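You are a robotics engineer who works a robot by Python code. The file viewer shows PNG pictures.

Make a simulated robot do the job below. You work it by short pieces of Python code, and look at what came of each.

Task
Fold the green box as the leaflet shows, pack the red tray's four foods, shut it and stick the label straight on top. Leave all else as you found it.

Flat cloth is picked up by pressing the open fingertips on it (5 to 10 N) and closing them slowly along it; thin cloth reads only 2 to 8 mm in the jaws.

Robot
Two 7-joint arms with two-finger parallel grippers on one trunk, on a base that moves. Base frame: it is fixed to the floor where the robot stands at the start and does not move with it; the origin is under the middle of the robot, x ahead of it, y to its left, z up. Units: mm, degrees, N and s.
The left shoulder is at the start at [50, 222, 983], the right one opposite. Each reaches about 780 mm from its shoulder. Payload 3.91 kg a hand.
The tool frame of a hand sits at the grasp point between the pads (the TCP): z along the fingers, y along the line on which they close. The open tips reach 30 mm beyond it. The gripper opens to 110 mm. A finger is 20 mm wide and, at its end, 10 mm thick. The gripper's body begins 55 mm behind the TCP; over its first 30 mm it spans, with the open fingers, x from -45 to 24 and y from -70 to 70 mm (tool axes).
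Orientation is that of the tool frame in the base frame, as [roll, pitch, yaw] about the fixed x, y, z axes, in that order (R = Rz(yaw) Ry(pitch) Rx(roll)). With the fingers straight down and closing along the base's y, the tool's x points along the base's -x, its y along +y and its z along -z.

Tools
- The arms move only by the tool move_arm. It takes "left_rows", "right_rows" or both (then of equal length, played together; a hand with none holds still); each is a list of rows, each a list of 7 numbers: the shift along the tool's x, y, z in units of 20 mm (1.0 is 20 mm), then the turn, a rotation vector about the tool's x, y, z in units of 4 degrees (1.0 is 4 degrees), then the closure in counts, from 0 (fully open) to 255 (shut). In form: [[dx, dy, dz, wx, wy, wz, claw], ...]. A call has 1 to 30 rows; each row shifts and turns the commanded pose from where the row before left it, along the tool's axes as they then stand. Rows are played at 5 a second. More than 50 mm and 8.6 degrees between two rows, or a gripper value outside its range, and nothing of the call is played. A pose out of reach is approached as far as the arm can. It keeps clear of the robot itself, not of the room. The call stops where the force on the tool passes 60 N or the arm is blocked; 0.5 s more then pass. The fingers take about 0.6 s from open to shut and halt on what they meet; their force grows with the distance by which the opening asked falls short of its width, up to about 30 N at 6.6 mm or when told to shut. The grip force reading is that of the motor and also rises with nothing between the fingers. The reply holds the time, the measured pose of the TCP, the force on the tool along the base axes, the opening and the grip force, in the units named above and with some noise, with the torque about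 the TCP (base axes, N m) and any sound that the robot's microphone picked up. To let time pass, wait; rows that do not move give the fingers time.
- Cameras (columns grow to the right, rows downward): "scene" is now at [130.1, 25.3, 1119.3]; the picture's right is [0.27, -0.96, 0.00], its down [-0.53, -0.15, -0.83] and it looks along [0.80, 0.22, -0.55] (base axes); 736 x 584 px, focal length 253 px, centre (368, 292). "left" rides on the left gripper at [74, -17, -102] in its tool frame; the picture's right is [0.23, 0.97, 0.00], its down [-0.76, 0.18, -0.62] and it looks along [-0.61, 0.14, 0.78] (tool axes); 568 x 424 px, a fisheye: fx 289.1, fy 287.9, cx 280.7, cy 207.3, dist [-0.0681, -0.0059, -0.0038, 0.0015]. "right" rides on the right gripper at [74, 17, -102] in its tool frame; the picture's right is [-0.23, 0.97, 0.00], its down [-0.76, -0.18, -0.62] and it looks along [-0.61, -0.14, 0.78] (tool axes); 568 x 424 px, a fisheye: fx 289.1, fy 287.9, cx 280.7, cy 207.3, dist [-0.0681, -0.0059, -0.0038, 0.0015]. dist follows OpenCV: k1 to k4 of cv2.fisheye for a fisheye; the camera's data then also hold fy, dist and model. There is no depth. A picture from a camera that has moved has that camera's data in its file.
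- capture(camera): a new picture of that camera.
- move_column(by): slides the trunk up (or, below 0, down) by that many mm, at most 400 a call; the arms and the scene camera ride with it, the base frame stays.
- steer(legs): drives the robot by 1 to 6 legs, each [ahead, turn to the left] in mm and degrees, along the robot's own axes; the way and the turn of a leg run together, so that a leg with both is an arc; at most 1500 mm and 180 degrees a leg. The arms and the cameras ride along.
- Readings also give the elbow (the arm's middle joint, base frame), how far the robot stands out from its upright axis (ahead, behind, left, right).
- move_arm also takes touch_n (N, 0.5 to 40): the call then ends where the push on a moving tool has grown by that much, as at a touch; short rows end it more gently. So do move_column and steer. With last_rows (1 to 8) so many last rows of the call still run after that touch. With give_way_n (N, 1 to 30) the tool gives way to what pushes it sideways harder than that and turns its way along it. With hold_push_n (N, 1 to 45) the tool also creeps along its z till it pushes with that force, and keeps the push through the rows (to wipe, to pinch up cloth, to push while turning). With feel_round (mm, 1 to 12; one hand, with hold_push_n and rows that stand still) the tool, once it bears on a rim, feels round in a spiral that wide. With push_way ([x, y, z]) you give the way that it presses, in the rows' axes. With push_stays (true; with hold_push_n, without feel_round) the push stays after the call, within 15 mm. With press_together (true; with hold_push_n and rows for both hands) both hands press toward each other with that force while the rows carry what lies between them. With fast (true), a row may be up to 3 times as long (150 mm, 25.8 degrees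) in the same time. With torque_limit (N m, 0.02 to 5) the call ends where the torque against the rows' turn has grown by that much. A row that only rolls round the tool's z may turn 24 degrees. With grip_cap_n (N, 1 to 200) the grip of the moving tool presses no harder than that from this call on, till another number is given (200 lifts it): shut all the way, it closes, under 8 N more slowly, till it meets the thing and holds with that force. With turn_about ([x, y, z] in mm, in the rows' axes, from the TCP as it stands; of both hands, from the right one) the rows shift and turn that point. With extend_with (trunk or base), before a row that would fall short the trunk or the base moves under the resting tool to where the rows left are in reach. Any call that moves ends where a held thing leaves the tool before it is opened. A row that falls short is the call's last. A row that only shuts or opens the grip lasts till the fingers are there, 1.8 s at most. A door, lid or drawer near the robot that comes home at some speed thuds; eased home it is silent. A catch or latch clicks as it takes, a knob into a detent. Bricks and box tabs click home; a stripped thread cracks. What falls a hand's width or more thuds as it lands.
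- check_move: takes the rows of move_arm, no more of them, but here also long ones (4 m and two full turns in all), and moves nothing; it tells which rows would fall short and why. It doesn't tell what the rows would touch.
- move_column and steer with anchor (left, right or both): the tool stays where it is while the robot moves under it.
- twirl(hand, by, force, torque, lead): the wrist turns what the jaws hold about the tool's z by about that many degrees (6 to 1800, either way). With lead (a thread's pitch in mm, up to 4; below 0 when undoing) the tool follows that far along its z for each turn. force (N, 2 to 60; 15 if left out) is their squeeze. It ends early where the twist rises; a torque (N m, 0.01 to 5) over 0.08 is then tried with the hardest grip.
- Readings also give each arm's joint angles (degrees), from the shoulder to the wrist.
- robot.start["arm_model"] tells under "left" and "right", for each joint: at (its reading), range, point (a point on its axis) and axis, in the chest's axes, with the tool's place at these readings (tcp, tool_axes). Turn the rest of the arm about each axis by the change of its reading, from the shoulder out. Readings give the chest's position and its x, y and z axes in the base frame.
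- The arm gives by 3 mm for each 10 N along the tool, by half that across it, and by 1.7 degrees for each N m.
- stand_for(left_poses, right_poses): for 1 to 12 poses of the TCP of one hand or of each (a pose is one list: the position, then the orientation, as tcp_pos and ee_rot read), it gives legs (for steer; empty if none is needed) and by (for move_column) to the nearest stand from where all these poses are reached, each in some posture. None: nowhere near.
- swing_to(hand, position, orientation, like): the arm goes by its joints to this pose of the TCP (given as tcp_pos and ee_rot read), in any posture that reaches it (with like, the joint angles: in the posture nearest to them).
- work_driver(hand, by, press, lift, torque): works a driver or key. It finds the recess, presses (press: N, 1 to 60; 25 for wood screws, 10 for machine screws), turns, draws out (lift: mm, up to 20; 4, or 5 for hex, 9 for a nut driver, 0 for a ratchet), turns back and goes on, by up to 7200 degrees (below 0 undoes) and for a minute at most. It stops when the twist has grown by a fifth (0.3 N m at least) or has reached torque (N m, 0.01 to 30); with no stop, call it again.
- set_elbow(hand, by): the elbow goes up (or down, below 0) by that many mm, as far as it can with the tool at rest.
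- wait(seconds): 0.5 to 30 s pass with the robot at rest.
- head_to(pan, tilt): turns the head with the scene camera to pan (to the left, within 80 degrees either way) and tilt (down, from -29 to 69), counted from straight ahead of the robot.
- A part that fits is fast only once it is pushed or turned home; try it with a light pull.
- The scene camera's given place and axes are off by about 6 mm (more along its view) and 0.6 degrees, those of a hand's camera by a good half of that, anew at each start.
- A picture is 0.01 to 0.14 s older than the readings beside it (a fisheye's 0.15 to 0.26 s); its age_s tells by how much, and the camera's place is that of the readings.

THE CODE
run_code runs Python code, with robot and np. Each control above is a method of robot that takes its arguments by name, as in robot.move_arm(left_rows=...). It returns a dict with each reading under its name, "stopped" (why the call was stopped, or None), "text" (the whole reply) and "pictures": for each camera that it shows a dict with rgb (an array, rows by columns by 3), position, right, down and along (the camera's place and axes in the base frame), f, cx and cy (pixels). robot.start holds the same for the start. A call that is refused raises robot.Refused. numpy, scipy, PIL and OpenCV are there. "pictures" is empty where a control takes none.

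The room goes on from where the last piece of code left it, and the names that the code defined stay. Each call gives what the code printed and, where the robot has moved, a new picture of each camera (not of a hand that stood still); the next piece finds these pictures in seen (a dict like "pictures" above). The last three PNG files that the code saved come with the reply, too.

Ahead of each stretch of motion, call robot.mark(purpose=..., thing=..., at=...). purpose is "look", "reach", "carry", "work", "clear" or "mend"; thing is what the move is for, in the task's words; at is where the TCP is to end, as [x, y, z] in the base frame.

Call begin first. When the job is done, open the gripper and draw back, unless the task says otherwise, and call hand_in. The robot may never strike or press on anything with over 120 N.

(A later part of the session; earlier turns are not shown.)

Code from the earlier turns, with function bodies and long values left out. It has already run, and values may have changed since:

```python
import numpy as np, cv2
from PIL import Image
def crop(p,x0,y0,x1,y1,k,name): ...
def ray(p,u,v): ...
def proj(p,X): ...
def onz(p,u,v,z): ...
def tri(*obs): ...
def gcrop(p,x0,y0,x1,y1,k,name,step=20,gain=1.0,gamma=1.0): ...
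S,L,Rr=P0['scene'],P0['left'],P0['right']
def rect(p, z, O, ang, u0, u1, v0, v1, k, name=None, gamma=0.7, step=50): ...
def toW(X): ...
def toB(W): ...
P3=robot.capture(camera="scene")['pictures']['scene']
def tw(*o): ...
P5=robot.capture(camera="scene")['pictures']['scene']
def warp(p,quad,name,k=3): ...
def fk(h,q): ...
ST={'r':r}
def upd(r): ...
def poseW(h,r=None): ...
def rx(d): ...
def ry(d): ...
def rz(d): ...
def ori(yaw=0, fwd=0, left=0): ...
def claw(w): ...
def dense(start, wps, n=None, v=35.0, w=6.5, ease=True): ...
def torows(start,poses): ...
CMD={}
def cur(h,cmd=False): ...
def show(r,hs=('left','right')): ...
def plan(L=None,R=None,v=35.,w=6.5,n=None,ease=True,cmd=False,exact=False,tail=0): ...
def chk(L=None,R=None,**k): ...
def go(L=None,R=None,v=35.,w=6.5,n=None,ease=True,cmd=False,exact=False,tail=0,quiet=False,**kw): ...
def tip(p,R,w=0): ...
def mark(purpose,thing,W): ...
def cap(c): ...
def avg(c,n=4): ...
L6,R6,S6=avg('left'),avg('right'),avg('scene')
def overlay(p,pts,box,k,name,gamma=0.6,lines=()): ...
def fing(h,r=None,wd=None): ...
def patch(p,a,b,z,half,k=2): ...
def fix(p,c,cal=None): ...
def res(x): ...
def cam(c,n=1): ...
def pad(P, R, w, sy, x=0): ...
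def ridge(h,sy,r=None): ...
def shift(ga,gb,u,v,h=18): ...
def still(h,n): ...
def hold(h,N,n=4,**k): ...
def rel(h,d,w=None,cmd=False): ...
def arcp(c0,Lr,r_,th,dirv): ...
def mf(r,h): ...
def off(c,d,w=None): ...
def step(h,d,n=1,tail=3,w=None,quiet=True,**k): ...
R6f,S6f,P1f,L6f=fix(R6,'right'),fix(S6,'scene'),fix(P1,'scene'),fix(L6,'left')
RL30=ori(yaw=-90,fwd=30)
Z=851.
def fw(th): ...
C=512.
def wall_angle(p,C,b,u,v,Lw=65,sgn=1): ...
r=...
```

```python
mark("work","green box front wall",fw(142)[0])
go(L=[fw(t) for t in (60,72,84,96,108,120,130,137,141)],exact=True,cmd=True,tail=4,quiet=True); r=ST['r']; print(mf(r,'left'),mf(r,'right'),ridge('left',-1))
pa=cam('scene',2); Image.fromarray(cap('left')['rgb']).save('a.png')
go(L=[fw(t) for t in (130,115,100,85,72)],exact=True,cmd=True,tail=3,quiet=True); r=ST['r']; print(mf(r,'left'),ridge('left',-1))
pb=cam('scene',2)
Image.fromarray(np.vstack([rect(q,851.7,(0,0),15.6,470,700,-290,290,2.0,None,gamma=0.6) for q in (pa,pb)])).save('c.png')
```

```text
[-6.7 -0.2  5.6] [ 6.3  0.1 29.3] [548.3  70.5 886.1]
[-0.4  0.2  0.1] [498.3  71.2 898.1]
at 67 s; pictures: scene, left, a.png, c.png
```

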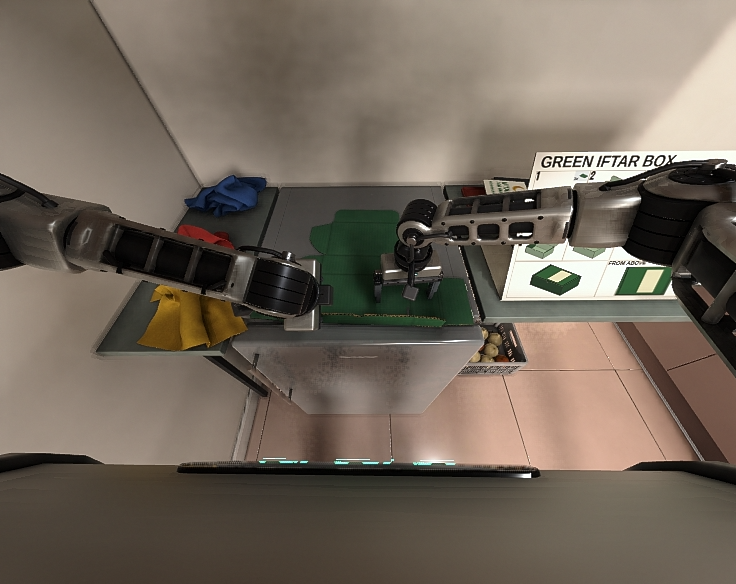

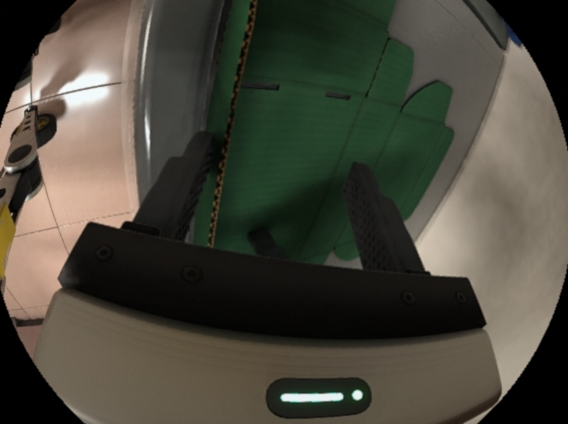

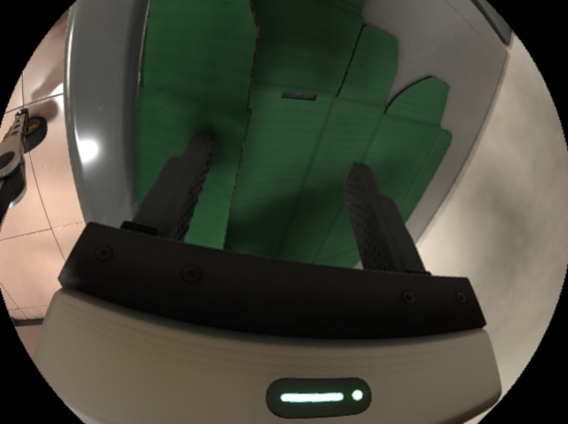

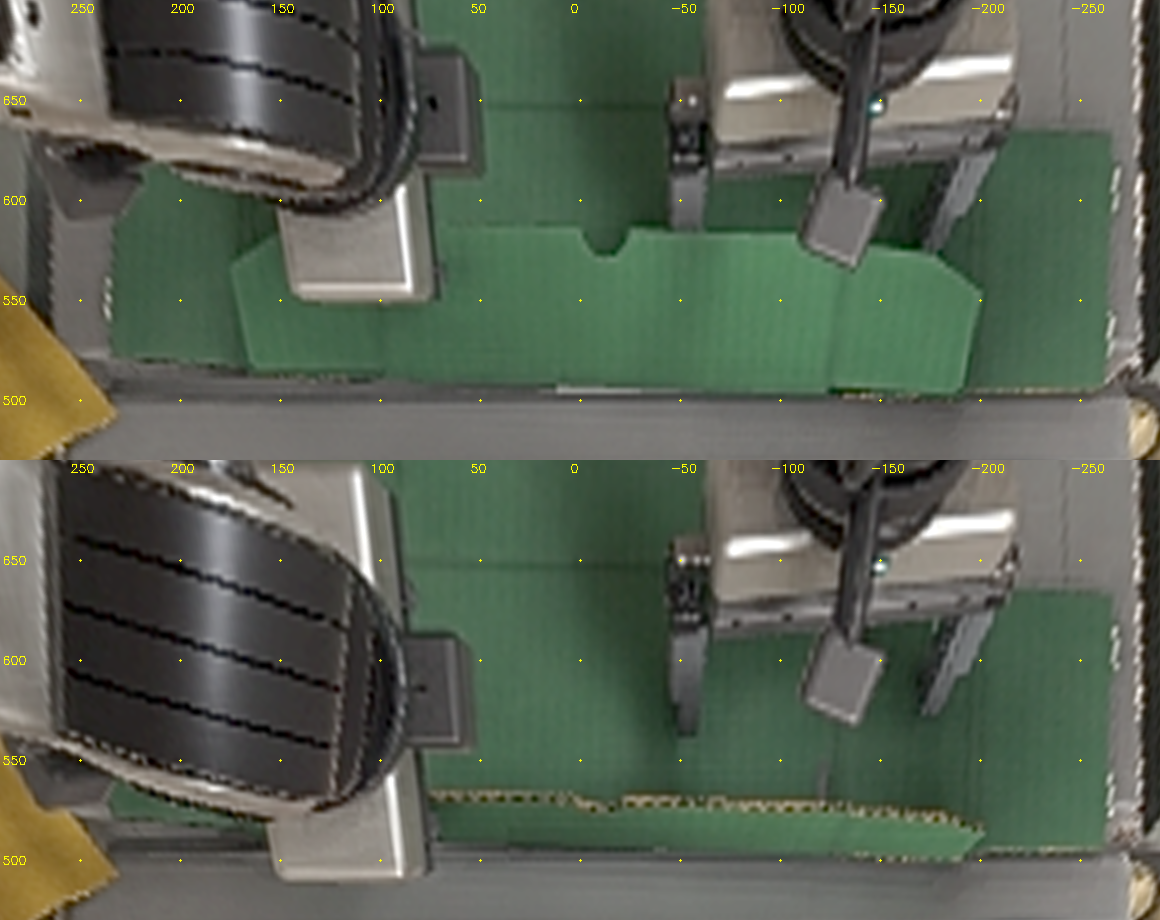

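```python
mark("work","green box",[612,-112,882])
c=cur('right'); 
go(R=[(c[0]+[0,0,14],c[1],110),(np.array([612,-112,894.]),ori(yaw=-1.5),110),(np.array([612,-112,883.]),ori(yaw=-1.5),110)],v=15,quiet=True)
hold('right',26,4)
def fw(th):
    t=np.radians(th); return pad(np.array([C-52*np.cos(t),70,Z+52*np.sin(t)]),RL30,70,-1)
mark("work","green box front wall",fw(152)[0])
go(L=[fw(t) for t in (84,98,112,126,136,143,149,153)],exact=True,cmd=True,tail=4,quiet=True); r=ST['r']; print(mf(r,'left'),mf(r,'right'),ridge('left',-1))
pa=cam('scene',2)
go(L=[fw(t) for t in (140,122,104,88,74)],exact=True,cmd=True,tail=3,quiet=True); r=ST['r']; print(mf(r,'left'),ridge('left',-1))
pb=cam('scene',2); print(toW(pb['position']))
Image.fromarray(np.vstack([rect(q,851.7,(0,0),15.6,470,700,-290,290,2.0,None,gamma=0.6) for q in (pa,pb)])).save('c.png')
```

```text
R tcp [ 604.5 -110.7  882.9] tip [ 603.9 -110.7  852.9] z [-0.02, 0.0, -1.0] F [-9.6 -3.9 25.8] w 109.8 g 0.1 elb [ 464. -339. 1172.] q [  79.   20. -105.   79.  -96.   71. -118.]
  > right joints allow a turn about the tool's z of: [290.0, -50.0]
[-1.7 -0.3  5.3] [-7.2 -1.5 26.2] [559.6  70.8 878.3]
[-0.3  0.1  0.2] [497.9  71.8 901.3]
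[ 242.3  -35.9 1347.6]
at 75 s; pictures: scene, right, left, c.png
```

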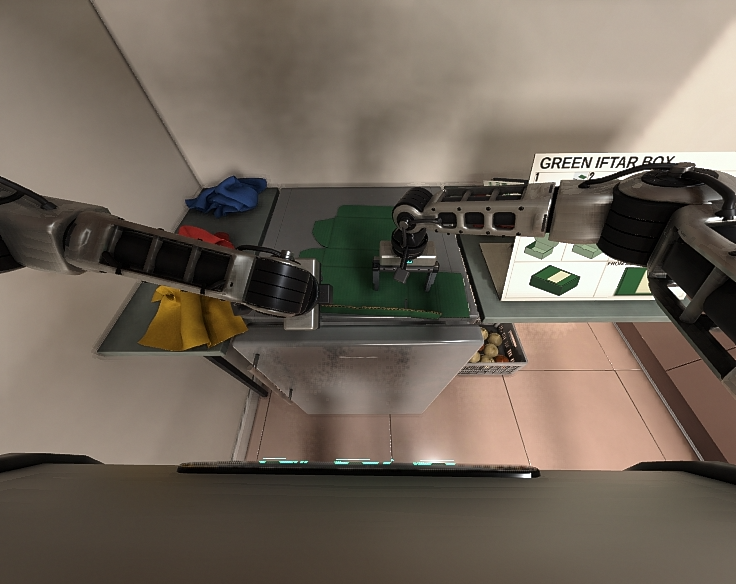

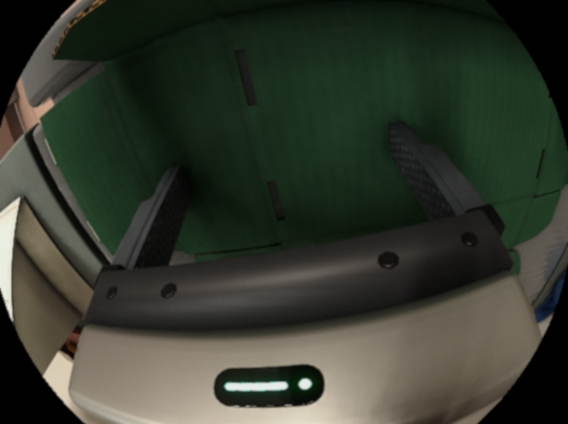

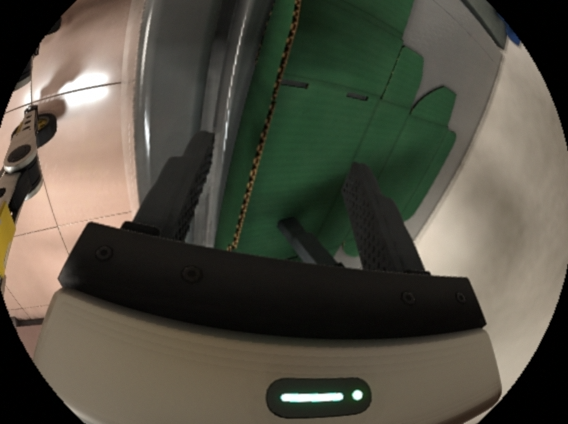

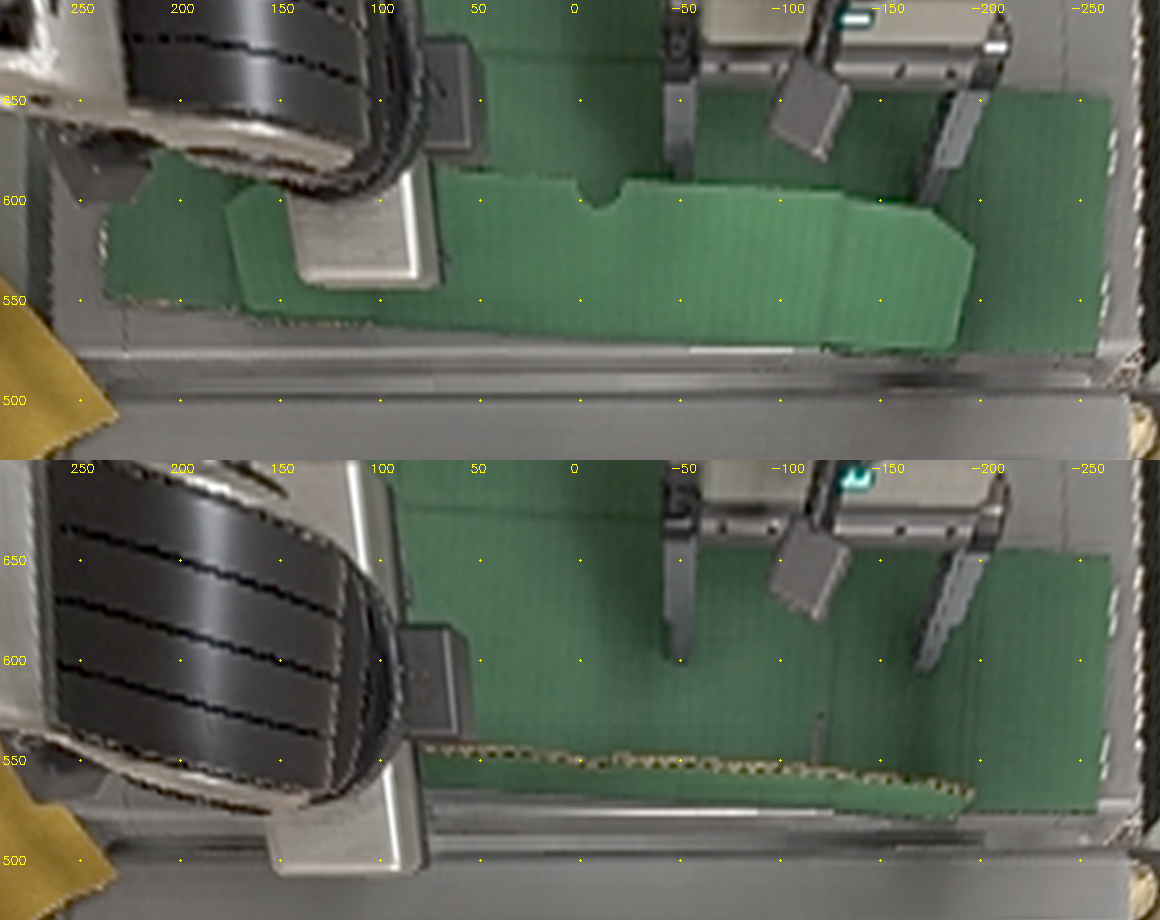

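```python
C=535.
mark("work","green box front wall",fw(160)[0])
go(L=[pad([515,70,900],RL30,70,-1)]+[fw(t) for t in (86,100,114,128,140,149,156,161)],exact=True,cmd=True,tail=6,quiet=True); r=ST['r']; print(mf(r,'left'),mf(r,'right'),ridge('left',-1))
pa=cam('scene',2)
go(L=[fw(t) for t in (146,126,106,88)]+[pad([512,70,905],RL30,70,-1)],exact=True,cmd=True,tail=2,quiet=True); r=ST['r']; print(mf(r,'left'),ridge('left',-1))
pb=cam('scene',2)
Image.fromarray(np.vstack([rect(q,851.7,(0,0),15.6,470,700,-290,290,2.0,None,gamma=0.6) for q in (pa,pb)])).save('c.png')
```

```text
[-6.9  2.3 18.5] [-3.8 -1.1 27. ] [582.7  69.1 875.5]
[-0.5  0.1 -0.2] [513.4  70.  905.5]
at 80 s; pictures: scene, left, c.png
```

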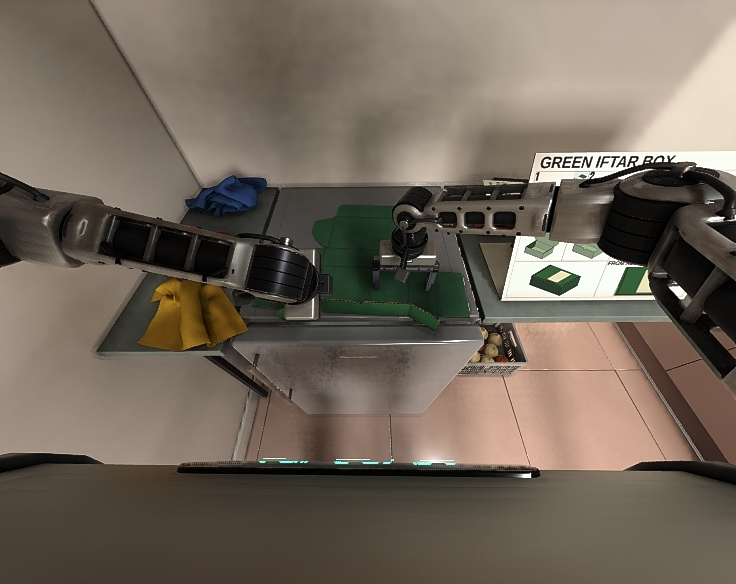

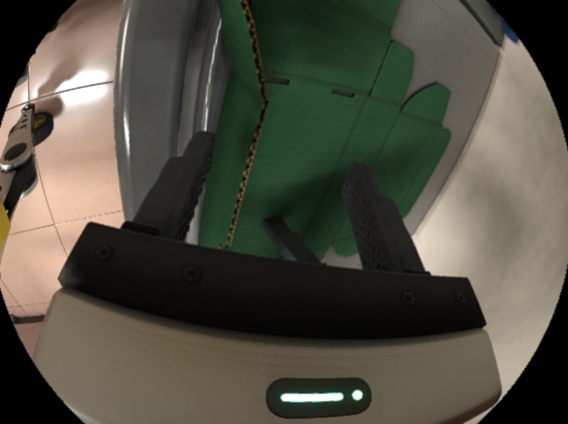

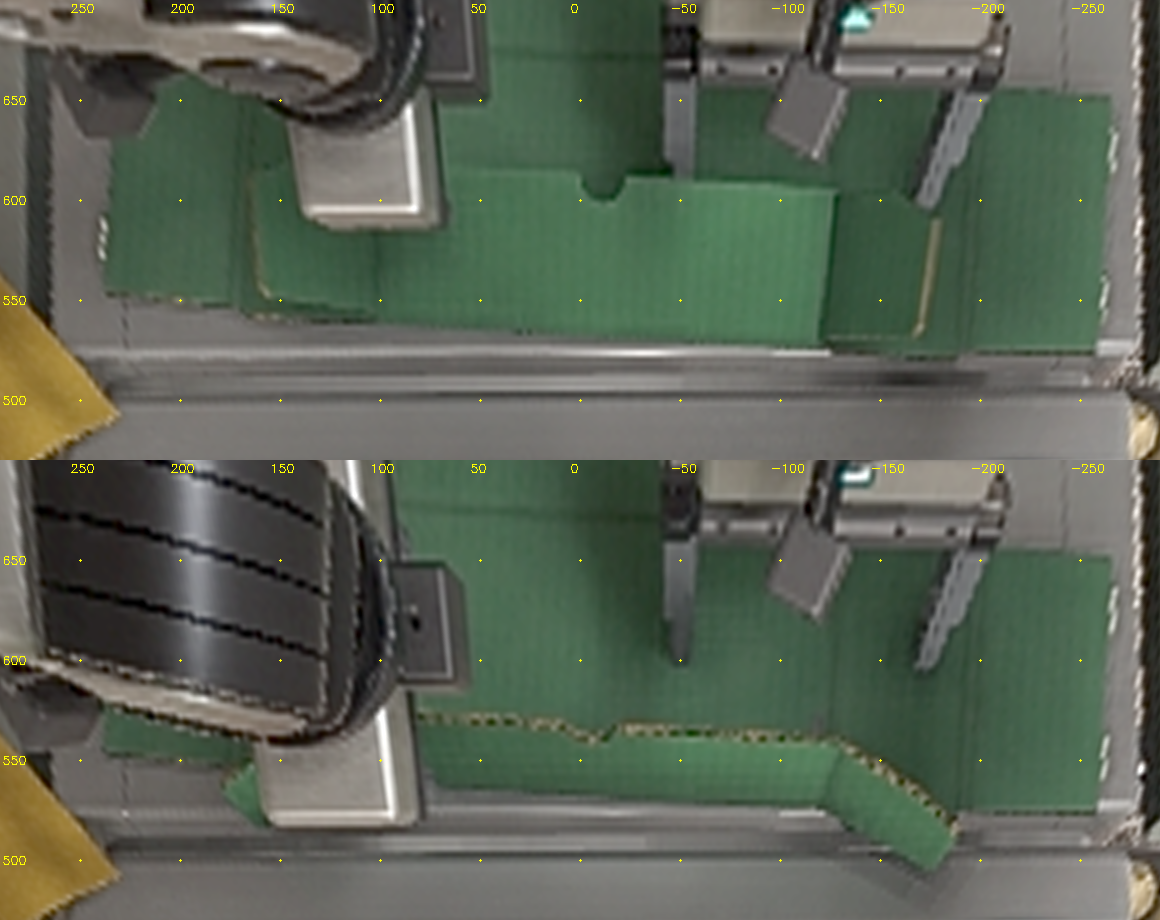

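```python
from matplotlib.path import Path as MPath
```

```text
Traceback (most recent call last):
  File "code44", line 2, in <module>
    from matplotlib.path import Path as MPath
ModuleNotFoundError: No module named 'matplotlib'
at 80 s; pictures: none, as the robot has not moved
```

```python
def T_(R=np.eye(3),t=(0,0,0)):
    M=np.eye(4);M[:3,:3]=R;M[:3,3]=t;return M
def child(M,origin,out,ang):
    # panel frame: x outward from the hinge, y along the hinge, z the inner face's normal
    return M@T_(rz(out),origin)@T_(ry(-ang))
BOX=dict(a=602.,b=-11.,yaw=-2.8,z=851.,F=83,B=0,lid=0,tuck=0,fl=0,fr=0,eFL=-30,eFR=-32,eBL=0,eBR=0,oL=0,oR=0,sL=0,sR=0,iL=0,iR=0,pitch=0)
def panels(**k):
    s={**BOX,**k}; M=T_(rz(s['yaw']),(s['a'],s['b'],s['z']))@T_(t=(-69,0,0))@T_(ry(s['pitch']))@T_(t=(69,0,0)); P={}
    def add(n,M,poly): P[n]=(M,np.array(poly,float))
    rc=lambda L,h:[(0,-h),(L,-h),(L,h),(0,h)]
    add('base',M,[(-69,-112),(69,-112),(69,112),(-69,112)])
    F=child(M,(-69,0,0),180,s['F']); add('F',F,[(0,-109.5),(65,-109.5),(65,-10),(55,0),(65,10),(65,109.5),(0,109.5)])
    B=child(M,(69,0,0),0,s['B']); add('B',B,rc(65,109.5))
    ear=[(0,3),(62,3),(65,6),(65,50),(38,61),(0,63.5)]
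    for n,Mw,sg in (('eFL',F,-1),('eFR',F,1),('eBL',B,1),('eBR',B,-1)):
        add(n,child(Mw,(0,sg*109.5,0),90*sg,s[n]),[(x,-sg*y) for x,y in ear])
    Ld=child(B,(65,0,0),0,s['lid']); add('lid',Ld,rc(133.5,102))
    add('tuck',child(Ld,(133.5,0,0),0,s['tuck']),[(0,-98),(45,-98),(57,-93),(61,-82),(61,82),(57,93),(45,98),(0,98)])
    fl=[(0,1),(12,6),(28,21),(42,40),(51,60),(54,75),(54,111),(0,128)]
    for n,sg in (('fl',1),('fr',-1)): add(n,child(Ld,(0,sg*102,0),90*sg,s[n]),[(x,-sg*y) for x,y in fl])
    for n,sg in (('L',1),('R',-1)):
        O=child(M,(0,sg*112,0),90*sg,s['o'+n]); add('o'+n,O,rc(66.5,70.5))
        Sp=child(O,(66.5,0,0),0,s['s'+n]); add('s'+n,Sp,rc(6.5,67))
        add('i'+n,child(Sp,(6.5,0,0),0,s['i'+n]),[(0,-67),(64,-64),(64,-47),(67,-47),(67,-26),(64,-26),(64,26),(67,26),(67,47),(64,47),(64,64),(0,67)])
    return P
def pw(P,n,x,y,z=0): return (P[n][0]@np.array([x,y,z,1.]))[:3]
def outlines(**k):
    P=panels(**k); return [[pw(P,n,*q) for q in list(P[n][1])+[P[n][1][0]]] for n in P]
SAMP={}
def cloud(**k):
    P=panels(**k); out={}
    for n,(M,poly) in P.items():
        if n not in SAMP:
            pts=[]
            for A,B in zip(poly,np.roll(poly,-1,0)):
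                m=max(2,int(np.linalg.norm(B-A)/3)); pts+=list(A+(B-A)*np.linspace(0,1,m)[:,None])
            lo,hi=poly.min(0),poly.max(0)
            pts+=[(x,y) for x in np.arange(lo[0]+2,hi[0],5) for y in np.arange(lo[1]+2,hi[1],5) if cv2.pointPolygonTest(poly.astype(np.float32),(float(x),float(y)),False)>0]
            pts=np.array(pts); SAMP[n]=np.c_[pts,np.zeros(len(pts)),np.ones(len(pts))]
        out[n]=(SAMP[n]@M.T)[:,:3]
    return out
def hboxes(h,w):
    cy=-19 if h=='left' else 19; e=w/2+1.3
    return {'tip+':((-10,e,5),(10,e+10,30)),'tip-':((-10,-e-10,5),(10,-e,30)),'fin+':((-10,e,-55),(10,e+15,5)),'fin-':((-10,-e-15,-55),(10,-e,5)),
            'body':((-45,-68,-85),(24,68,-55)),'hous':((-34,-67,-120),(34,67,-85)),'cam':((55,cy-27,-145),(112,cy+27,-85)),'wrist':((-52,-52,-245),(52,52,-120))}
def bdist(X,lo,hi):
    d=np.maximum(np.maximum(np.array(lo)-X,X-np.array(hi)),-1e9); return np.linalg.norm(np.maximum(d,0),axis=1)+np.minimum(d.max(1),0)
def env():
    g=np.linspace
    E={'leaflet':np.array([(575+154*t,b,850+255*t) for t in g(0,1,40) for b in g(-780,-345,45)]),
       'table':np.array([(a,b,850) for a in g(527,1020,70) for b in g(-400,515,110)]),
       'door':np.array([(a,b,846) for a in g(464,510,8) for b in g(-278,266,70)]),
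       'wall':np.array([(a,520,z) for a in g(200,1000,30) for z in g(850,1400,25)]),
       'ycloth':np.array([(a,b,895) for a in g(470,620,12) for b in g(270,430,12)]),
       'rcloth':np.array([(a,b,920) for a in g(660,790,12) for b in g(310,420,12)])}
    return E
ENV=env()
def clear(h,pose,thr=8,other=None,**k):
    p,R,w=pose; out=[]; C_={**cloud(**k),**ENV}
    if other is not None:
        oh='left' if h=='right' else 'right'
        for n,(lo,hi) in hboxes(oh,other[2]).items():
            G=np.stack(np.meshgrid(*[np.linspace(a_,b_,8) for a_,b_ in zip(lo,hi)]),-1).reshape(-1,3); C_['other '+n]=G@other[1].T+other[0]
    for n,X in C_.items():
        Y=(X-p)@R
        for bn,(lo,hi) in hboxes(h,w).items():
            d=bdist(Y,lo,hi).min()
            if d<(thr if not n.startswith('other') else 25): out.append('%s/%s %.0f'%(bn,n,d))
    return '; '.join(out)
def ov(c,box,k,name,n=2,p=None,**kw):
    return overlay(p or cam(c,n),[],box,k,name,lines=outlines(**kw))
ov('scene',(230,190,490,340),4.5,'a.png'); ov('left',(130,0,568,300),2.6,'b.png');
```

```text
at 80 s; pictures: a.png, b.png
```

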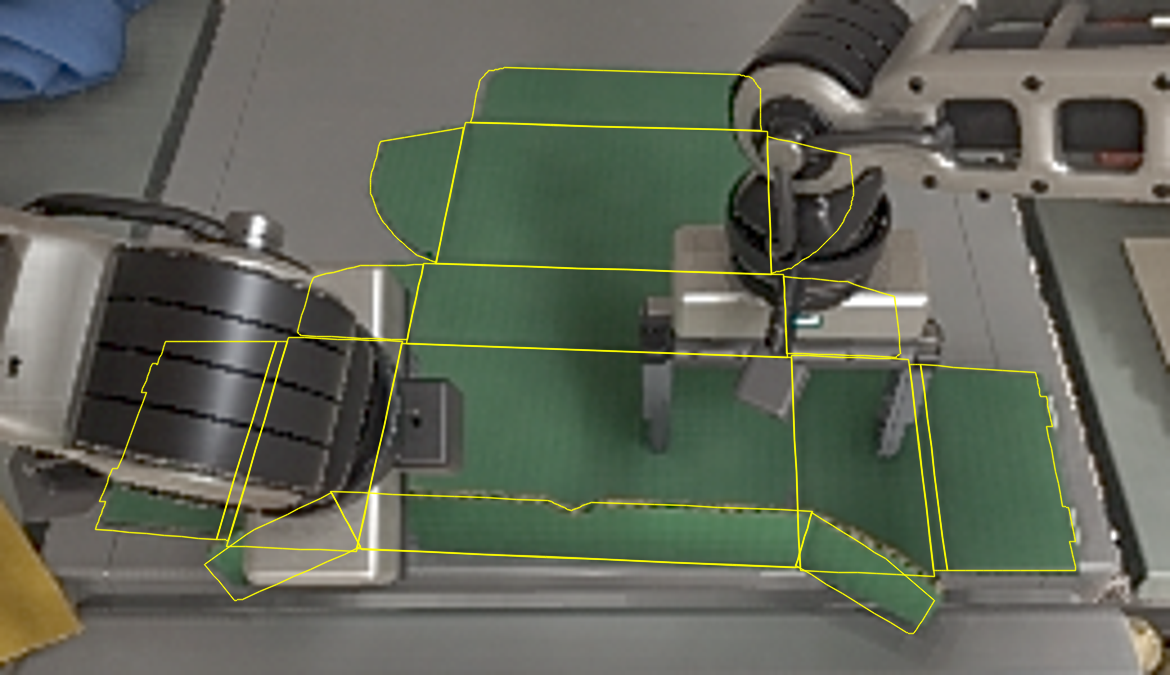

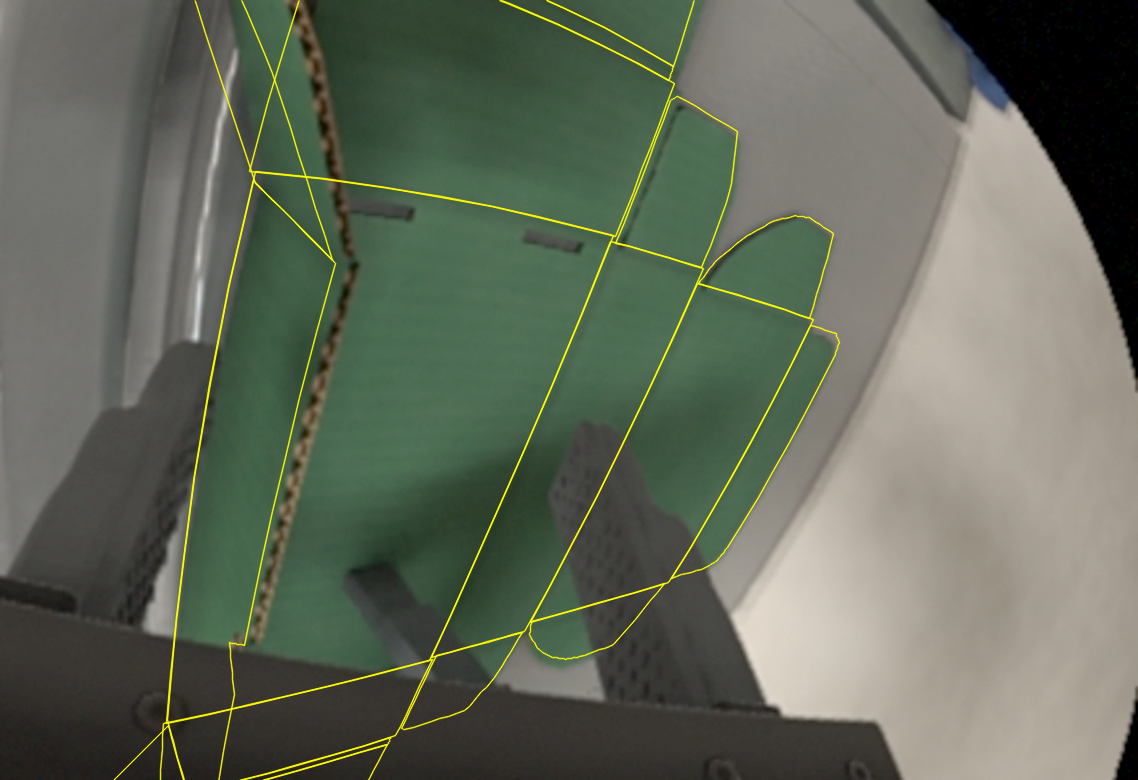

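```python
BOX.update(a=603,b=-12)
def frame(z,xh):
    z=np.array(z,float);z/=np.linalg.norm(z);x=np.array(xh,float);x-=z*(x@z);x/=np.linalg.norm(x);return np.array([x,np.cross(z,x),z]).T
def bx(u,v,h,**k):
    s={**BOX,**k}; return np.array([s['a'],s['b'],s['z']])+rz(s['yaw'])@np.array([u,v,h],float)
dL=np.array([0.40,-0.75,-0.53]); RLi=frame(dL,[-0.88,-0.47,0])
RP=rz(BOX['yaw'])@ori(yaw=-90,fwd=7)
cR=cur('right'); cR=(cR[0]+[7,2,-14],cR[1],110); CMD['right']=cR   # the commanded pose lies under the board
Rw=[(np.array([606,-110,905.]),ori(yaw=-1.5),110),(np.array([590,-100,990.]),ori(yaw=-25),80),tip(bx(-71,-45,17+80),RP,44)]
Lw=[pad([505,80,950],RL30,70,-1),tip([620,150,990],frame([0.45,-0.4,-0.8],[-0.7,0.5,0]),30),tip([745,175,900+80],RLi,0)]
chk(Lw,Rw,cmd=True)
rows,ps=plan(Lw,Rw,cmd=True)
for a_,b_ in list(zip(ps['left'],ps['right']))[::2]: print(a_[0],'L',clear('left',a_,other=b_),'| R',clear('right',b_))
NB=dict(a=582,b=-12,yaw=0)
def lidtip(th,r_=160,v=122,o=20,**k):
    t=np.radians(th); return bx(69+r_*np.cos(t)+o*np.sin(t),v,r_*np.sin(t)-o*np.cos(t),**{**NB,**k})
RH=ori(fwd=20); hp=tip(bx(5,-70,0,**NB),RH,80)
for th,o in ((14,26),(30,30),(45,32),(60,30),(75,27),(90,22),(100,19),(120,12),(145,11)):
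    P_=tip(lidtip(th,o=o),RLi,0); print(th,P_[0],clear('left',P_,other=hp if th<=100 else None,B=th,**NB),'|',clear('right',hp,B=th,**NB) if th<=100 else '')
```

```text
check(24): every row is in reach
[526.7  72.5 960.5] L  | R tip+/base -5; tip-/oR -4; tip+/table -4; tip-/table -2
[529.2  87.5 996. ] L  | R 
[546.1 103.7 999.9] L  | R 
[ 562.9  120.  1003.8] L  | R 
[ 579.7  136.2 1007.7] L  | R 
[ 596.6  152.4 1011.6] L  | R 
[ 615.8  164.6 1012.6] L  | R 
[ 638.7  171.  1009.4] L  | R 
[ 661.6  177.4 1006.1] L  | R 
[ 684.4  183.8 1002.8] L  | R 
[707.3 190.2 999.6] L  | R 
[729.2 196.4 996.4] L  | R 
14 [800.6 132.5 880.4] tip-/fl 1; fin+/fl -3; fin-/fl -6; tip+/table 5; body/table 2; wrist/rcloth 6 | tip+/base -2; tip-/base -1; tip-/oR -2; tip+/table -0; tip-/table -0
30 [792.6 132.5 920.9] tip-/fl 3; fin+/fl -3; fin-/fl -7 | tip+/base -2; tip-/base -1; tip-/oR -2; tip+/table -0; tip-/table -0
45 [774.8 132.5 957.4] tip-/fl 5; fin+/fl -4; fin-/fl -7 | tip+/base -2; tip-/base -1; tip-/oR -2; tip+/table -0; tip-/table -0
60 [745.  132.5 990.4] tip+/fl 8; tip-/fl 5; fin+/fl -4; fin-/fl -7 | tip+/base -2; tip-/base -1; tip-/oR -2; tip+/table -0; tip-/table -0
75 [ 706.5  132.5 1014.4] tip+/fl 5; tip-/fl 5; fin+/fl -5; fin-/fl -3 | tip+/base -2; tip-/base -1; tip-/oR -2; tip+/table -0; tip-/table -0
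90 [ 661.   132.5 1026.9] tip+/fl 1; tip-/fl 4; fin+/fl -6; fin-/fl -0 | tip+/base -2; tip-/base -1; tip-/oR -2; tip+/table -0; tip-/table -0
100 [ 629.9  132.5 1027.7] tip+/fl -1; tip-/fl 4; fin+/fl -6; fin-/fl 1 | tip+/base -2; tip-/base -1; tip-/oR -2; tip+/table -0; tip-/table -0
120 [ 569.4  132.5 1011.4] tip+/fl -2; tip-/fl 3; fin+/fl -6; fin-/fl 3 | 
145 [514.3 132.5 967.7] tip+/fl -1; tip-/fl 8; fin+/fl -1 |
at 80 s; pictures: scene
```

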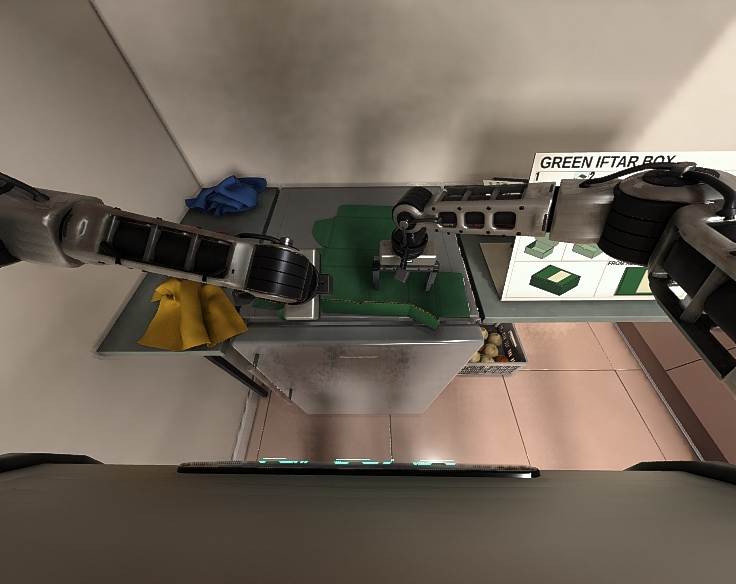

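```python
RLi=frame([0.30,-0.74,-0.60],[-0.93,-0.37,0])
LB=dict(a=495+69,b=-12,yaw=0,z=851+115,pitch=16.8,F=66)
for tp in ([770,172,863],[770,140,863],[770,112,863]):
    print(tp,clear('left',tip(tp,RLi,0),thr=12,**LB))
print(pw(panels(**LB),'fl',54,-80),pw(panels(**LB),'tuck',61,0))
print(clear('left',tip([770,172,863],RLi,0),thr=12))
Lw=[pad([505,80,950],RL30,70,-1),tip([620,150,990],frame([0.42,-0.4,-0.8],[-0.7,0.5,0]),30),tip([750,175,885+80],RLi,0)]
chk(Lw,Rw,cmd=True)
```

```text
[770, 172, 863] cam/iL 5; tip+/table 4; body/table 10; hous/rcloth -5; wrist/rcloth -6
[770, 140, 863] tip-/fl 2; fin-/fl 5; cam/iL 4; tip+/table 4; body/table 10; wrist/rcloth 1
[770, 112, 863] cam/eBL 0; tip+/fl 6; tip-/fl -3; fin+/fl -0; fin-/fl -4; cam/oL 1; cam/sL 4; cam/iL 7; tip+/table 4; body/table 10
[765.9 144.  884.2] [875.5 -12.  851.1]
tip+/table 4; body/table 10; hous/rcloth -5; wrist/rcloth -6
check(23): every row is in reach
at 80 s; pictures: scene
```

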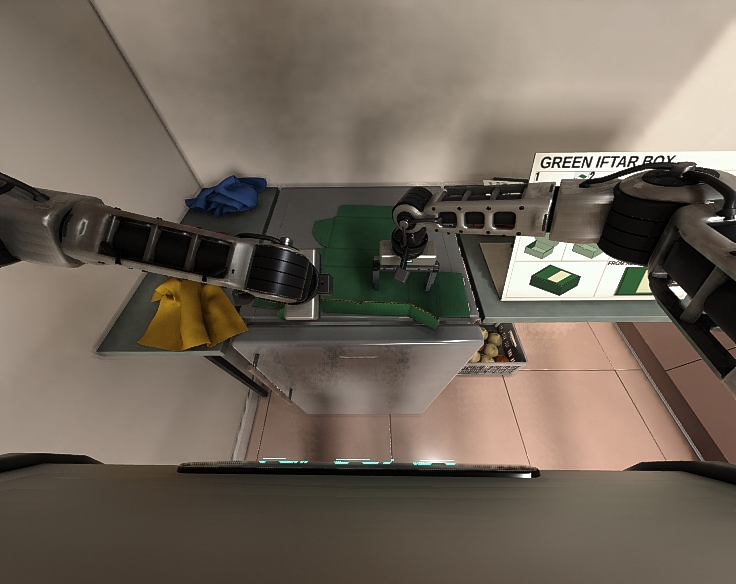

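```python
def carve(maskf,ar,br,vs):
    G=np.stack(np.meshgrid(np.arange(*ar,5.),np.arange(*br,5.),np.arange(852,1000,4.),indexing='ij'),-1).reshape(-1,3); ok=np.ones(len(G),bool)
    for p in vs:
        m=cv2.dilate(maskf(np.asarray(p['rgb']).astype(float)).astype(np.uint8),np.ones((3,3)))
        m=cv2.morphologyEx(m,cv2.MORPH_CLOSE,np.ones((7,7)))
        uv=np.round(proj(p,toB(G))).astype(int); H,W_=m.shape; ins=(uv[:,0]>=0)&(uv[:,0]<W_)&(uv[:,1]>=0)&(uv[:,1]<H)
        ok&=~ins|(m[np.clip(uv[:,1],0,H-1),np.clip(uv[:,0],0,W_-1)]>0)
    return G[ok]
red=lambda I:(I[...,0]>2.0*I[...,1])&(I[...,0]>35)
yel=lambda I:(I[...,0]>2.2*I[...,2])&(I[...,1]>1.6*I[...,2])&(I[...,0]>35)
vs=[fix(q,'scene') for q in (P3,P5,S6)]
Xr=carve(red,(600,900),(260,520),vs); print(Xr.min(0),Xr.max(0))
Xy=carve(yel,(400,700),(200,520),[fix(q,'scene') for q in (S,P5,S6)]+[L6f]); print(Xy.min(0),Xy.max(0))
print(tw((fix(S,'scene'),199,219),(fix(P3,'scene'),203,457),(S6f,184,227)))
gcrop(S,90,195,290,330,6,'a.png',step=20)
```

```text
[600. 260. 852.] [835. 515. 996.]
[400. 200. 852.] [695. 490. 996.]
(array([735.1, 417.1, 934.1]), [6.2, 1.9, 5.9])
at 80 s; pictures: a.png
```

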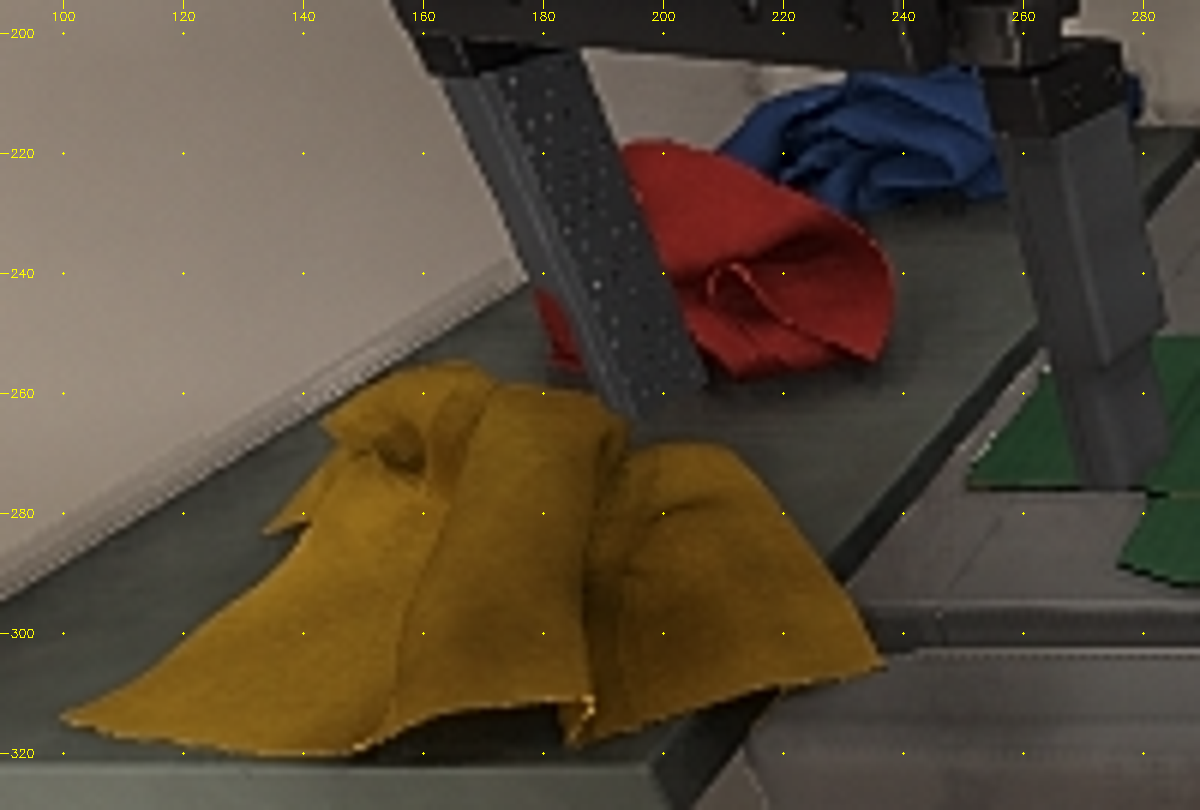

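```python
ENV['rcloth']=np.array([(a,b,np.interp(b,[320,335,370,417,470],[870,895,918,932,900])) for a in np.linspace(690,790,12) for b in np.linspace(320,470,25)])
ENV['ycloth']=np.array([(a,b,np.interp(b,[230,300,350,420,490],[858,882,902,902,880])) for a in np.linspace(470,620,14) for b in np.linspace(240,480,25)])
RLi=frame([0.17,-0.77,-0.615],[-0.97,-0.2,0.08])
LB=dict(a=460+69,b=-18,yaw=0,z=851+115,pitch=16.8,F=66)
for tp in ([735,166,864],[735,134,864],[735,106,864]):
    print(tp,clear('left',tip(tp,RLi,0),thr=12,**LB))
print(pw(panels(**LB),'fl',54,-80))
Lw=[pad([505,80,950],RL30,70,-1),tip([620,140,1000],frame([0.35,-0.4,-0.85],[-0.7,0.5,0]),30),tip([730,166,890+80],RLi,0)]
print(clear('left',tip([730,166,890],RLi,0),thr=12))
chk(Lw,Rw,cmd=True)
```

```text
[735, 166, 864] tip+/table 5; body/table 11; hous/rcloth 11
[735, 134, 864] tip-/fl 1; fin-/fl 7; tip+/table 5; body/table 11
[735, 106, 864] tip+/fl 4; tip-/fl -2; fin+/fl -2; fin-/fl -2; tip+/table 5; body/table 11
[730.9 138.  884.2]

check(23): every row is in reach
at 80 s; pictures: scene
```

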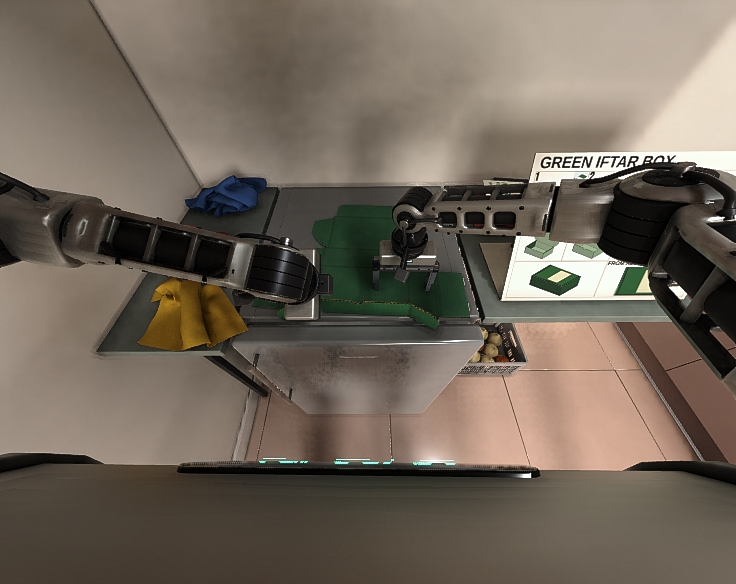

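```python
def elbow_est(h,pose):
    r=ST['r']; ch=toW(r['chest position']); hd=np.radians(r['robot x, y, heading'][2]-15.6); sg=1 if h=='left' else -1
    S_=ch+rz(np.degrees(hd))@np.array([50,sg*222,0]); W_=pose[0]-190*pose[1][:,2]; d=np.linalg.norm(W_-S_); e=(W_-S_)/d
    x=min((d*d+298**2-289**2)/(2*d),298); rad=np.sqrt(298**2-x*x); o=np.cross([0,0,1],e)*sg; o/=np.linalg.norm(o)
    return np.round(S_+x*e+rad*o),round(d)
Lw=[pad([505,80,950],RL30,70,-1),tip([705,125,985],frame([0.3,-0.12,-0.95],[-0.75,0.65,0]),30),tip([730,166,890+80],RLi,0)]
rows,ps=plan(Lw,Rw,cmd=True)
for a_,b_ in list(zip(ps['left'],ps['right']))[2::3]: print(elbow_est('left',a_),'L',clear('left',a_,other=b_),'| R',clear('right',b_))
t=chk(Lw,Rw,cmd=True)
if 'every row' in t:
    mark("reach","green box front wall",Rw[-1][0]-[0,0,80])
    r=go(Lw,Rw,cmd=True); print(r['stands out'])
    ov('scene',(230,190,490,340),4.5,'a.png'); ov('right',(0,0,568,300),2.2,'b.png')
```

```text
(array([ 420.,  372., 1196.]), 294) L  | R 
(array([ 418.,  375., 1204.]), 359) L  | R 
(array([ 428.,  363., 1210.]), 429) L  | R 
(array([ 430.,  360., 1210.]), 473) L  | R 
(array([ 424.,  367., 1203.]), 496) L  | R 
(array([ 419.,  371., 1191.]), 518) L  | R 
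(array([ 415.,  372., 1175.]), 537) L  | R 
check(23): every row is in reach
L tcp [725.9 191.  988.9] tip [730.9 167.9 970.5] z [0.17, -0.77, -0.61] F [-0.6  0.8 -0.2] w 0.3 g 21.2 elb [ 408.  369. 1144.] q [ 67.  41. -70.  52. 125. -68.  12.]
R tcp [518.7 -56.9 979.9] tip [522.2 -57.3 950.1] z [0.12, -0.02, -0.99] F [0.5 0.5 0.3] w 44.2 g 0.0 elb [ 467. -337. 1219.] q [  88.   20. -100.  108. -102.   81.    2.]
  > left joints allow a turn about the tool's z of: [180.0, -170.0]
  > right joints allow a turn about the tool's z of: [180.0, -170.0]
[625.0, 293.0, 468.0, 361.0]
at 85 s; pictures: scene, right, left, a.png, b.png
```

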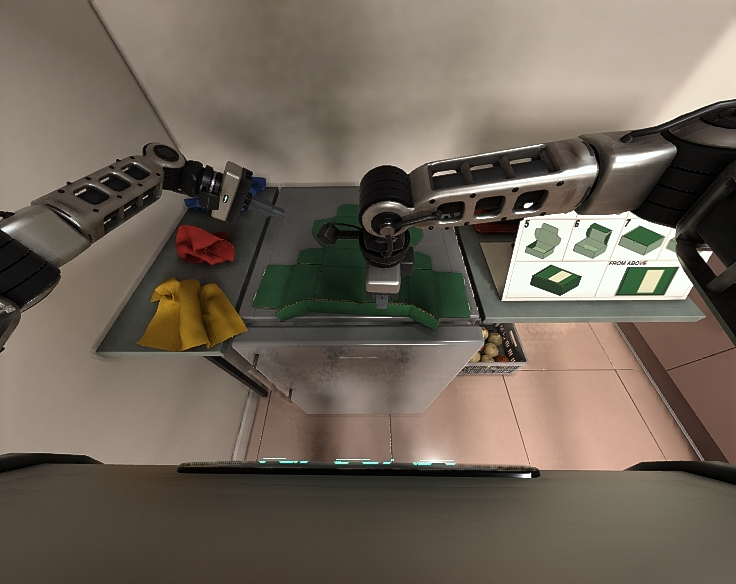

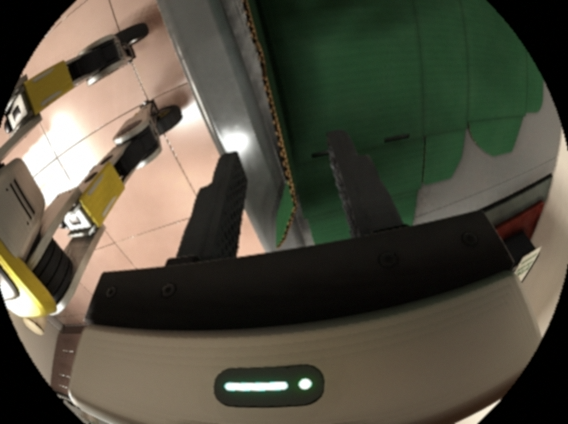

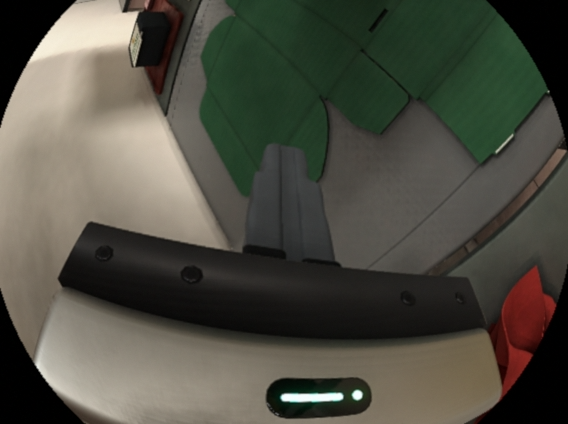

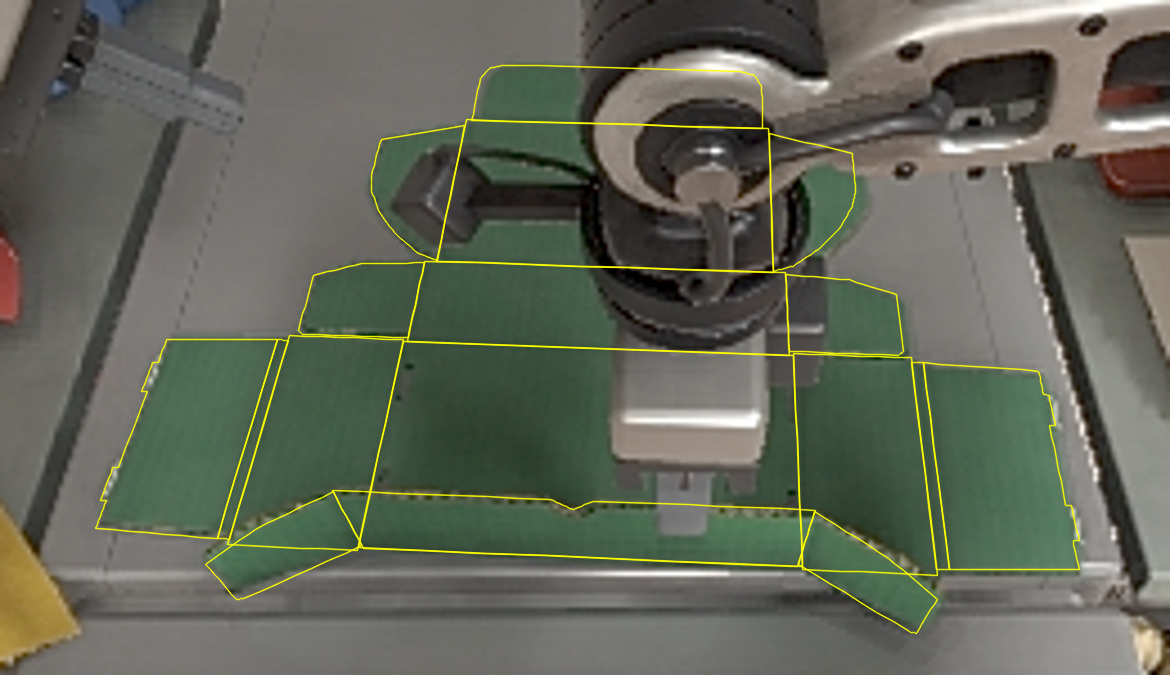

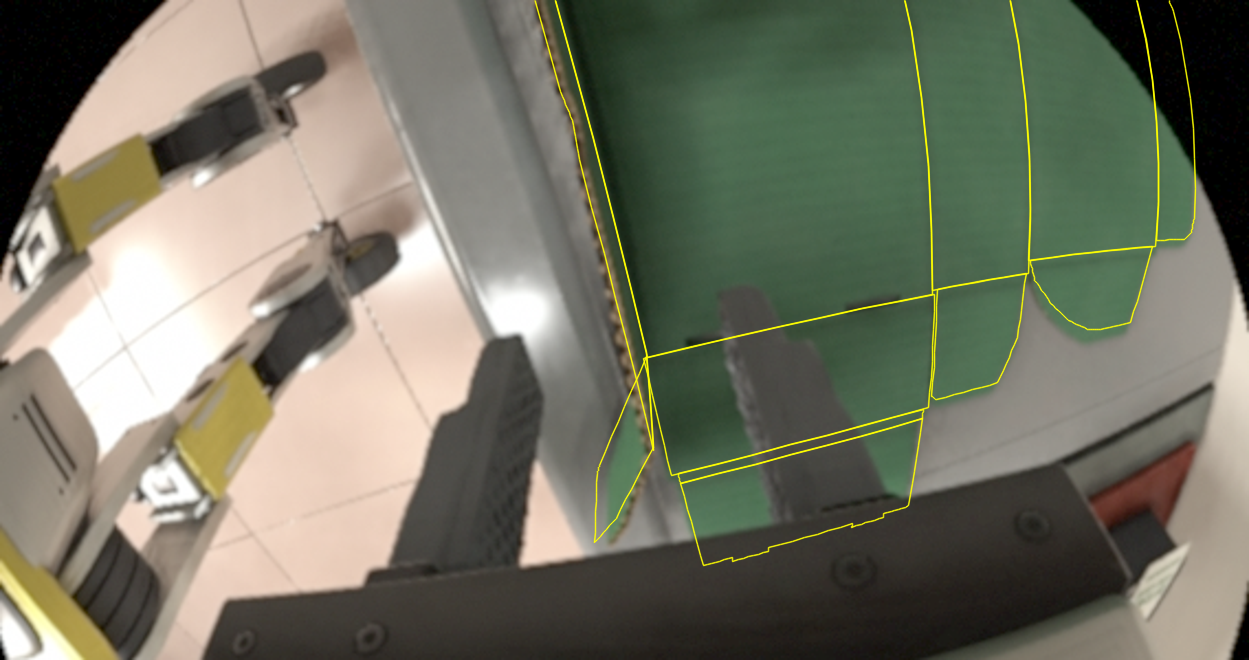

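```python
r=upd(robot.move_column(by=-80)); show(r); CMD.clear()
tg=tip(bx(-71,-45,18),RP,44)
mark("reach","green box front wall",tg[0])
go(R=[(tg[0],tg[1],20)],n=2,quiet=True)
r=go(R=[(tg[0],tg[1],0)],n=1,cmd=True,tail=3,grip_cap_n=20)
```

```text
L tcp [725.7 191.3 909.6] tip [730.7 168.2 891.2] z [0.17, -0.77, -0.61] F [ 0.2  0.  -0.2] w 0.3 g 21.8 elb [ 407.  371. 1065.] q [ 68.  41. -72.  53. 127. -68.  12.]
R tcp [519.5 -57.9 899.3] tip [523.  -58.4 869.5] z [0.12, -0.02, -0.99] F [ 1.2 -0.2 -0.7] w 44.2 g 0.1 elb [ 470. -340. 1137.] q [  88.   20. -100.  108. -102.   81.    2.]
R tcp [525.6 -53.1 897.9] tip [529.2 -53.2 868.1] z [0.12, -0.0, -0.99] F [ 0.7 -0.3 -0.4] w 2.7 g 18.5 elb [ 472. -334. 1133.] q [  88.   19. -100.  107. -102.   80.    2.]
  > right joints allow a turn about the tool's z of: [180.0, -170.0]
at 89 s; pictures: scene, right, left
```

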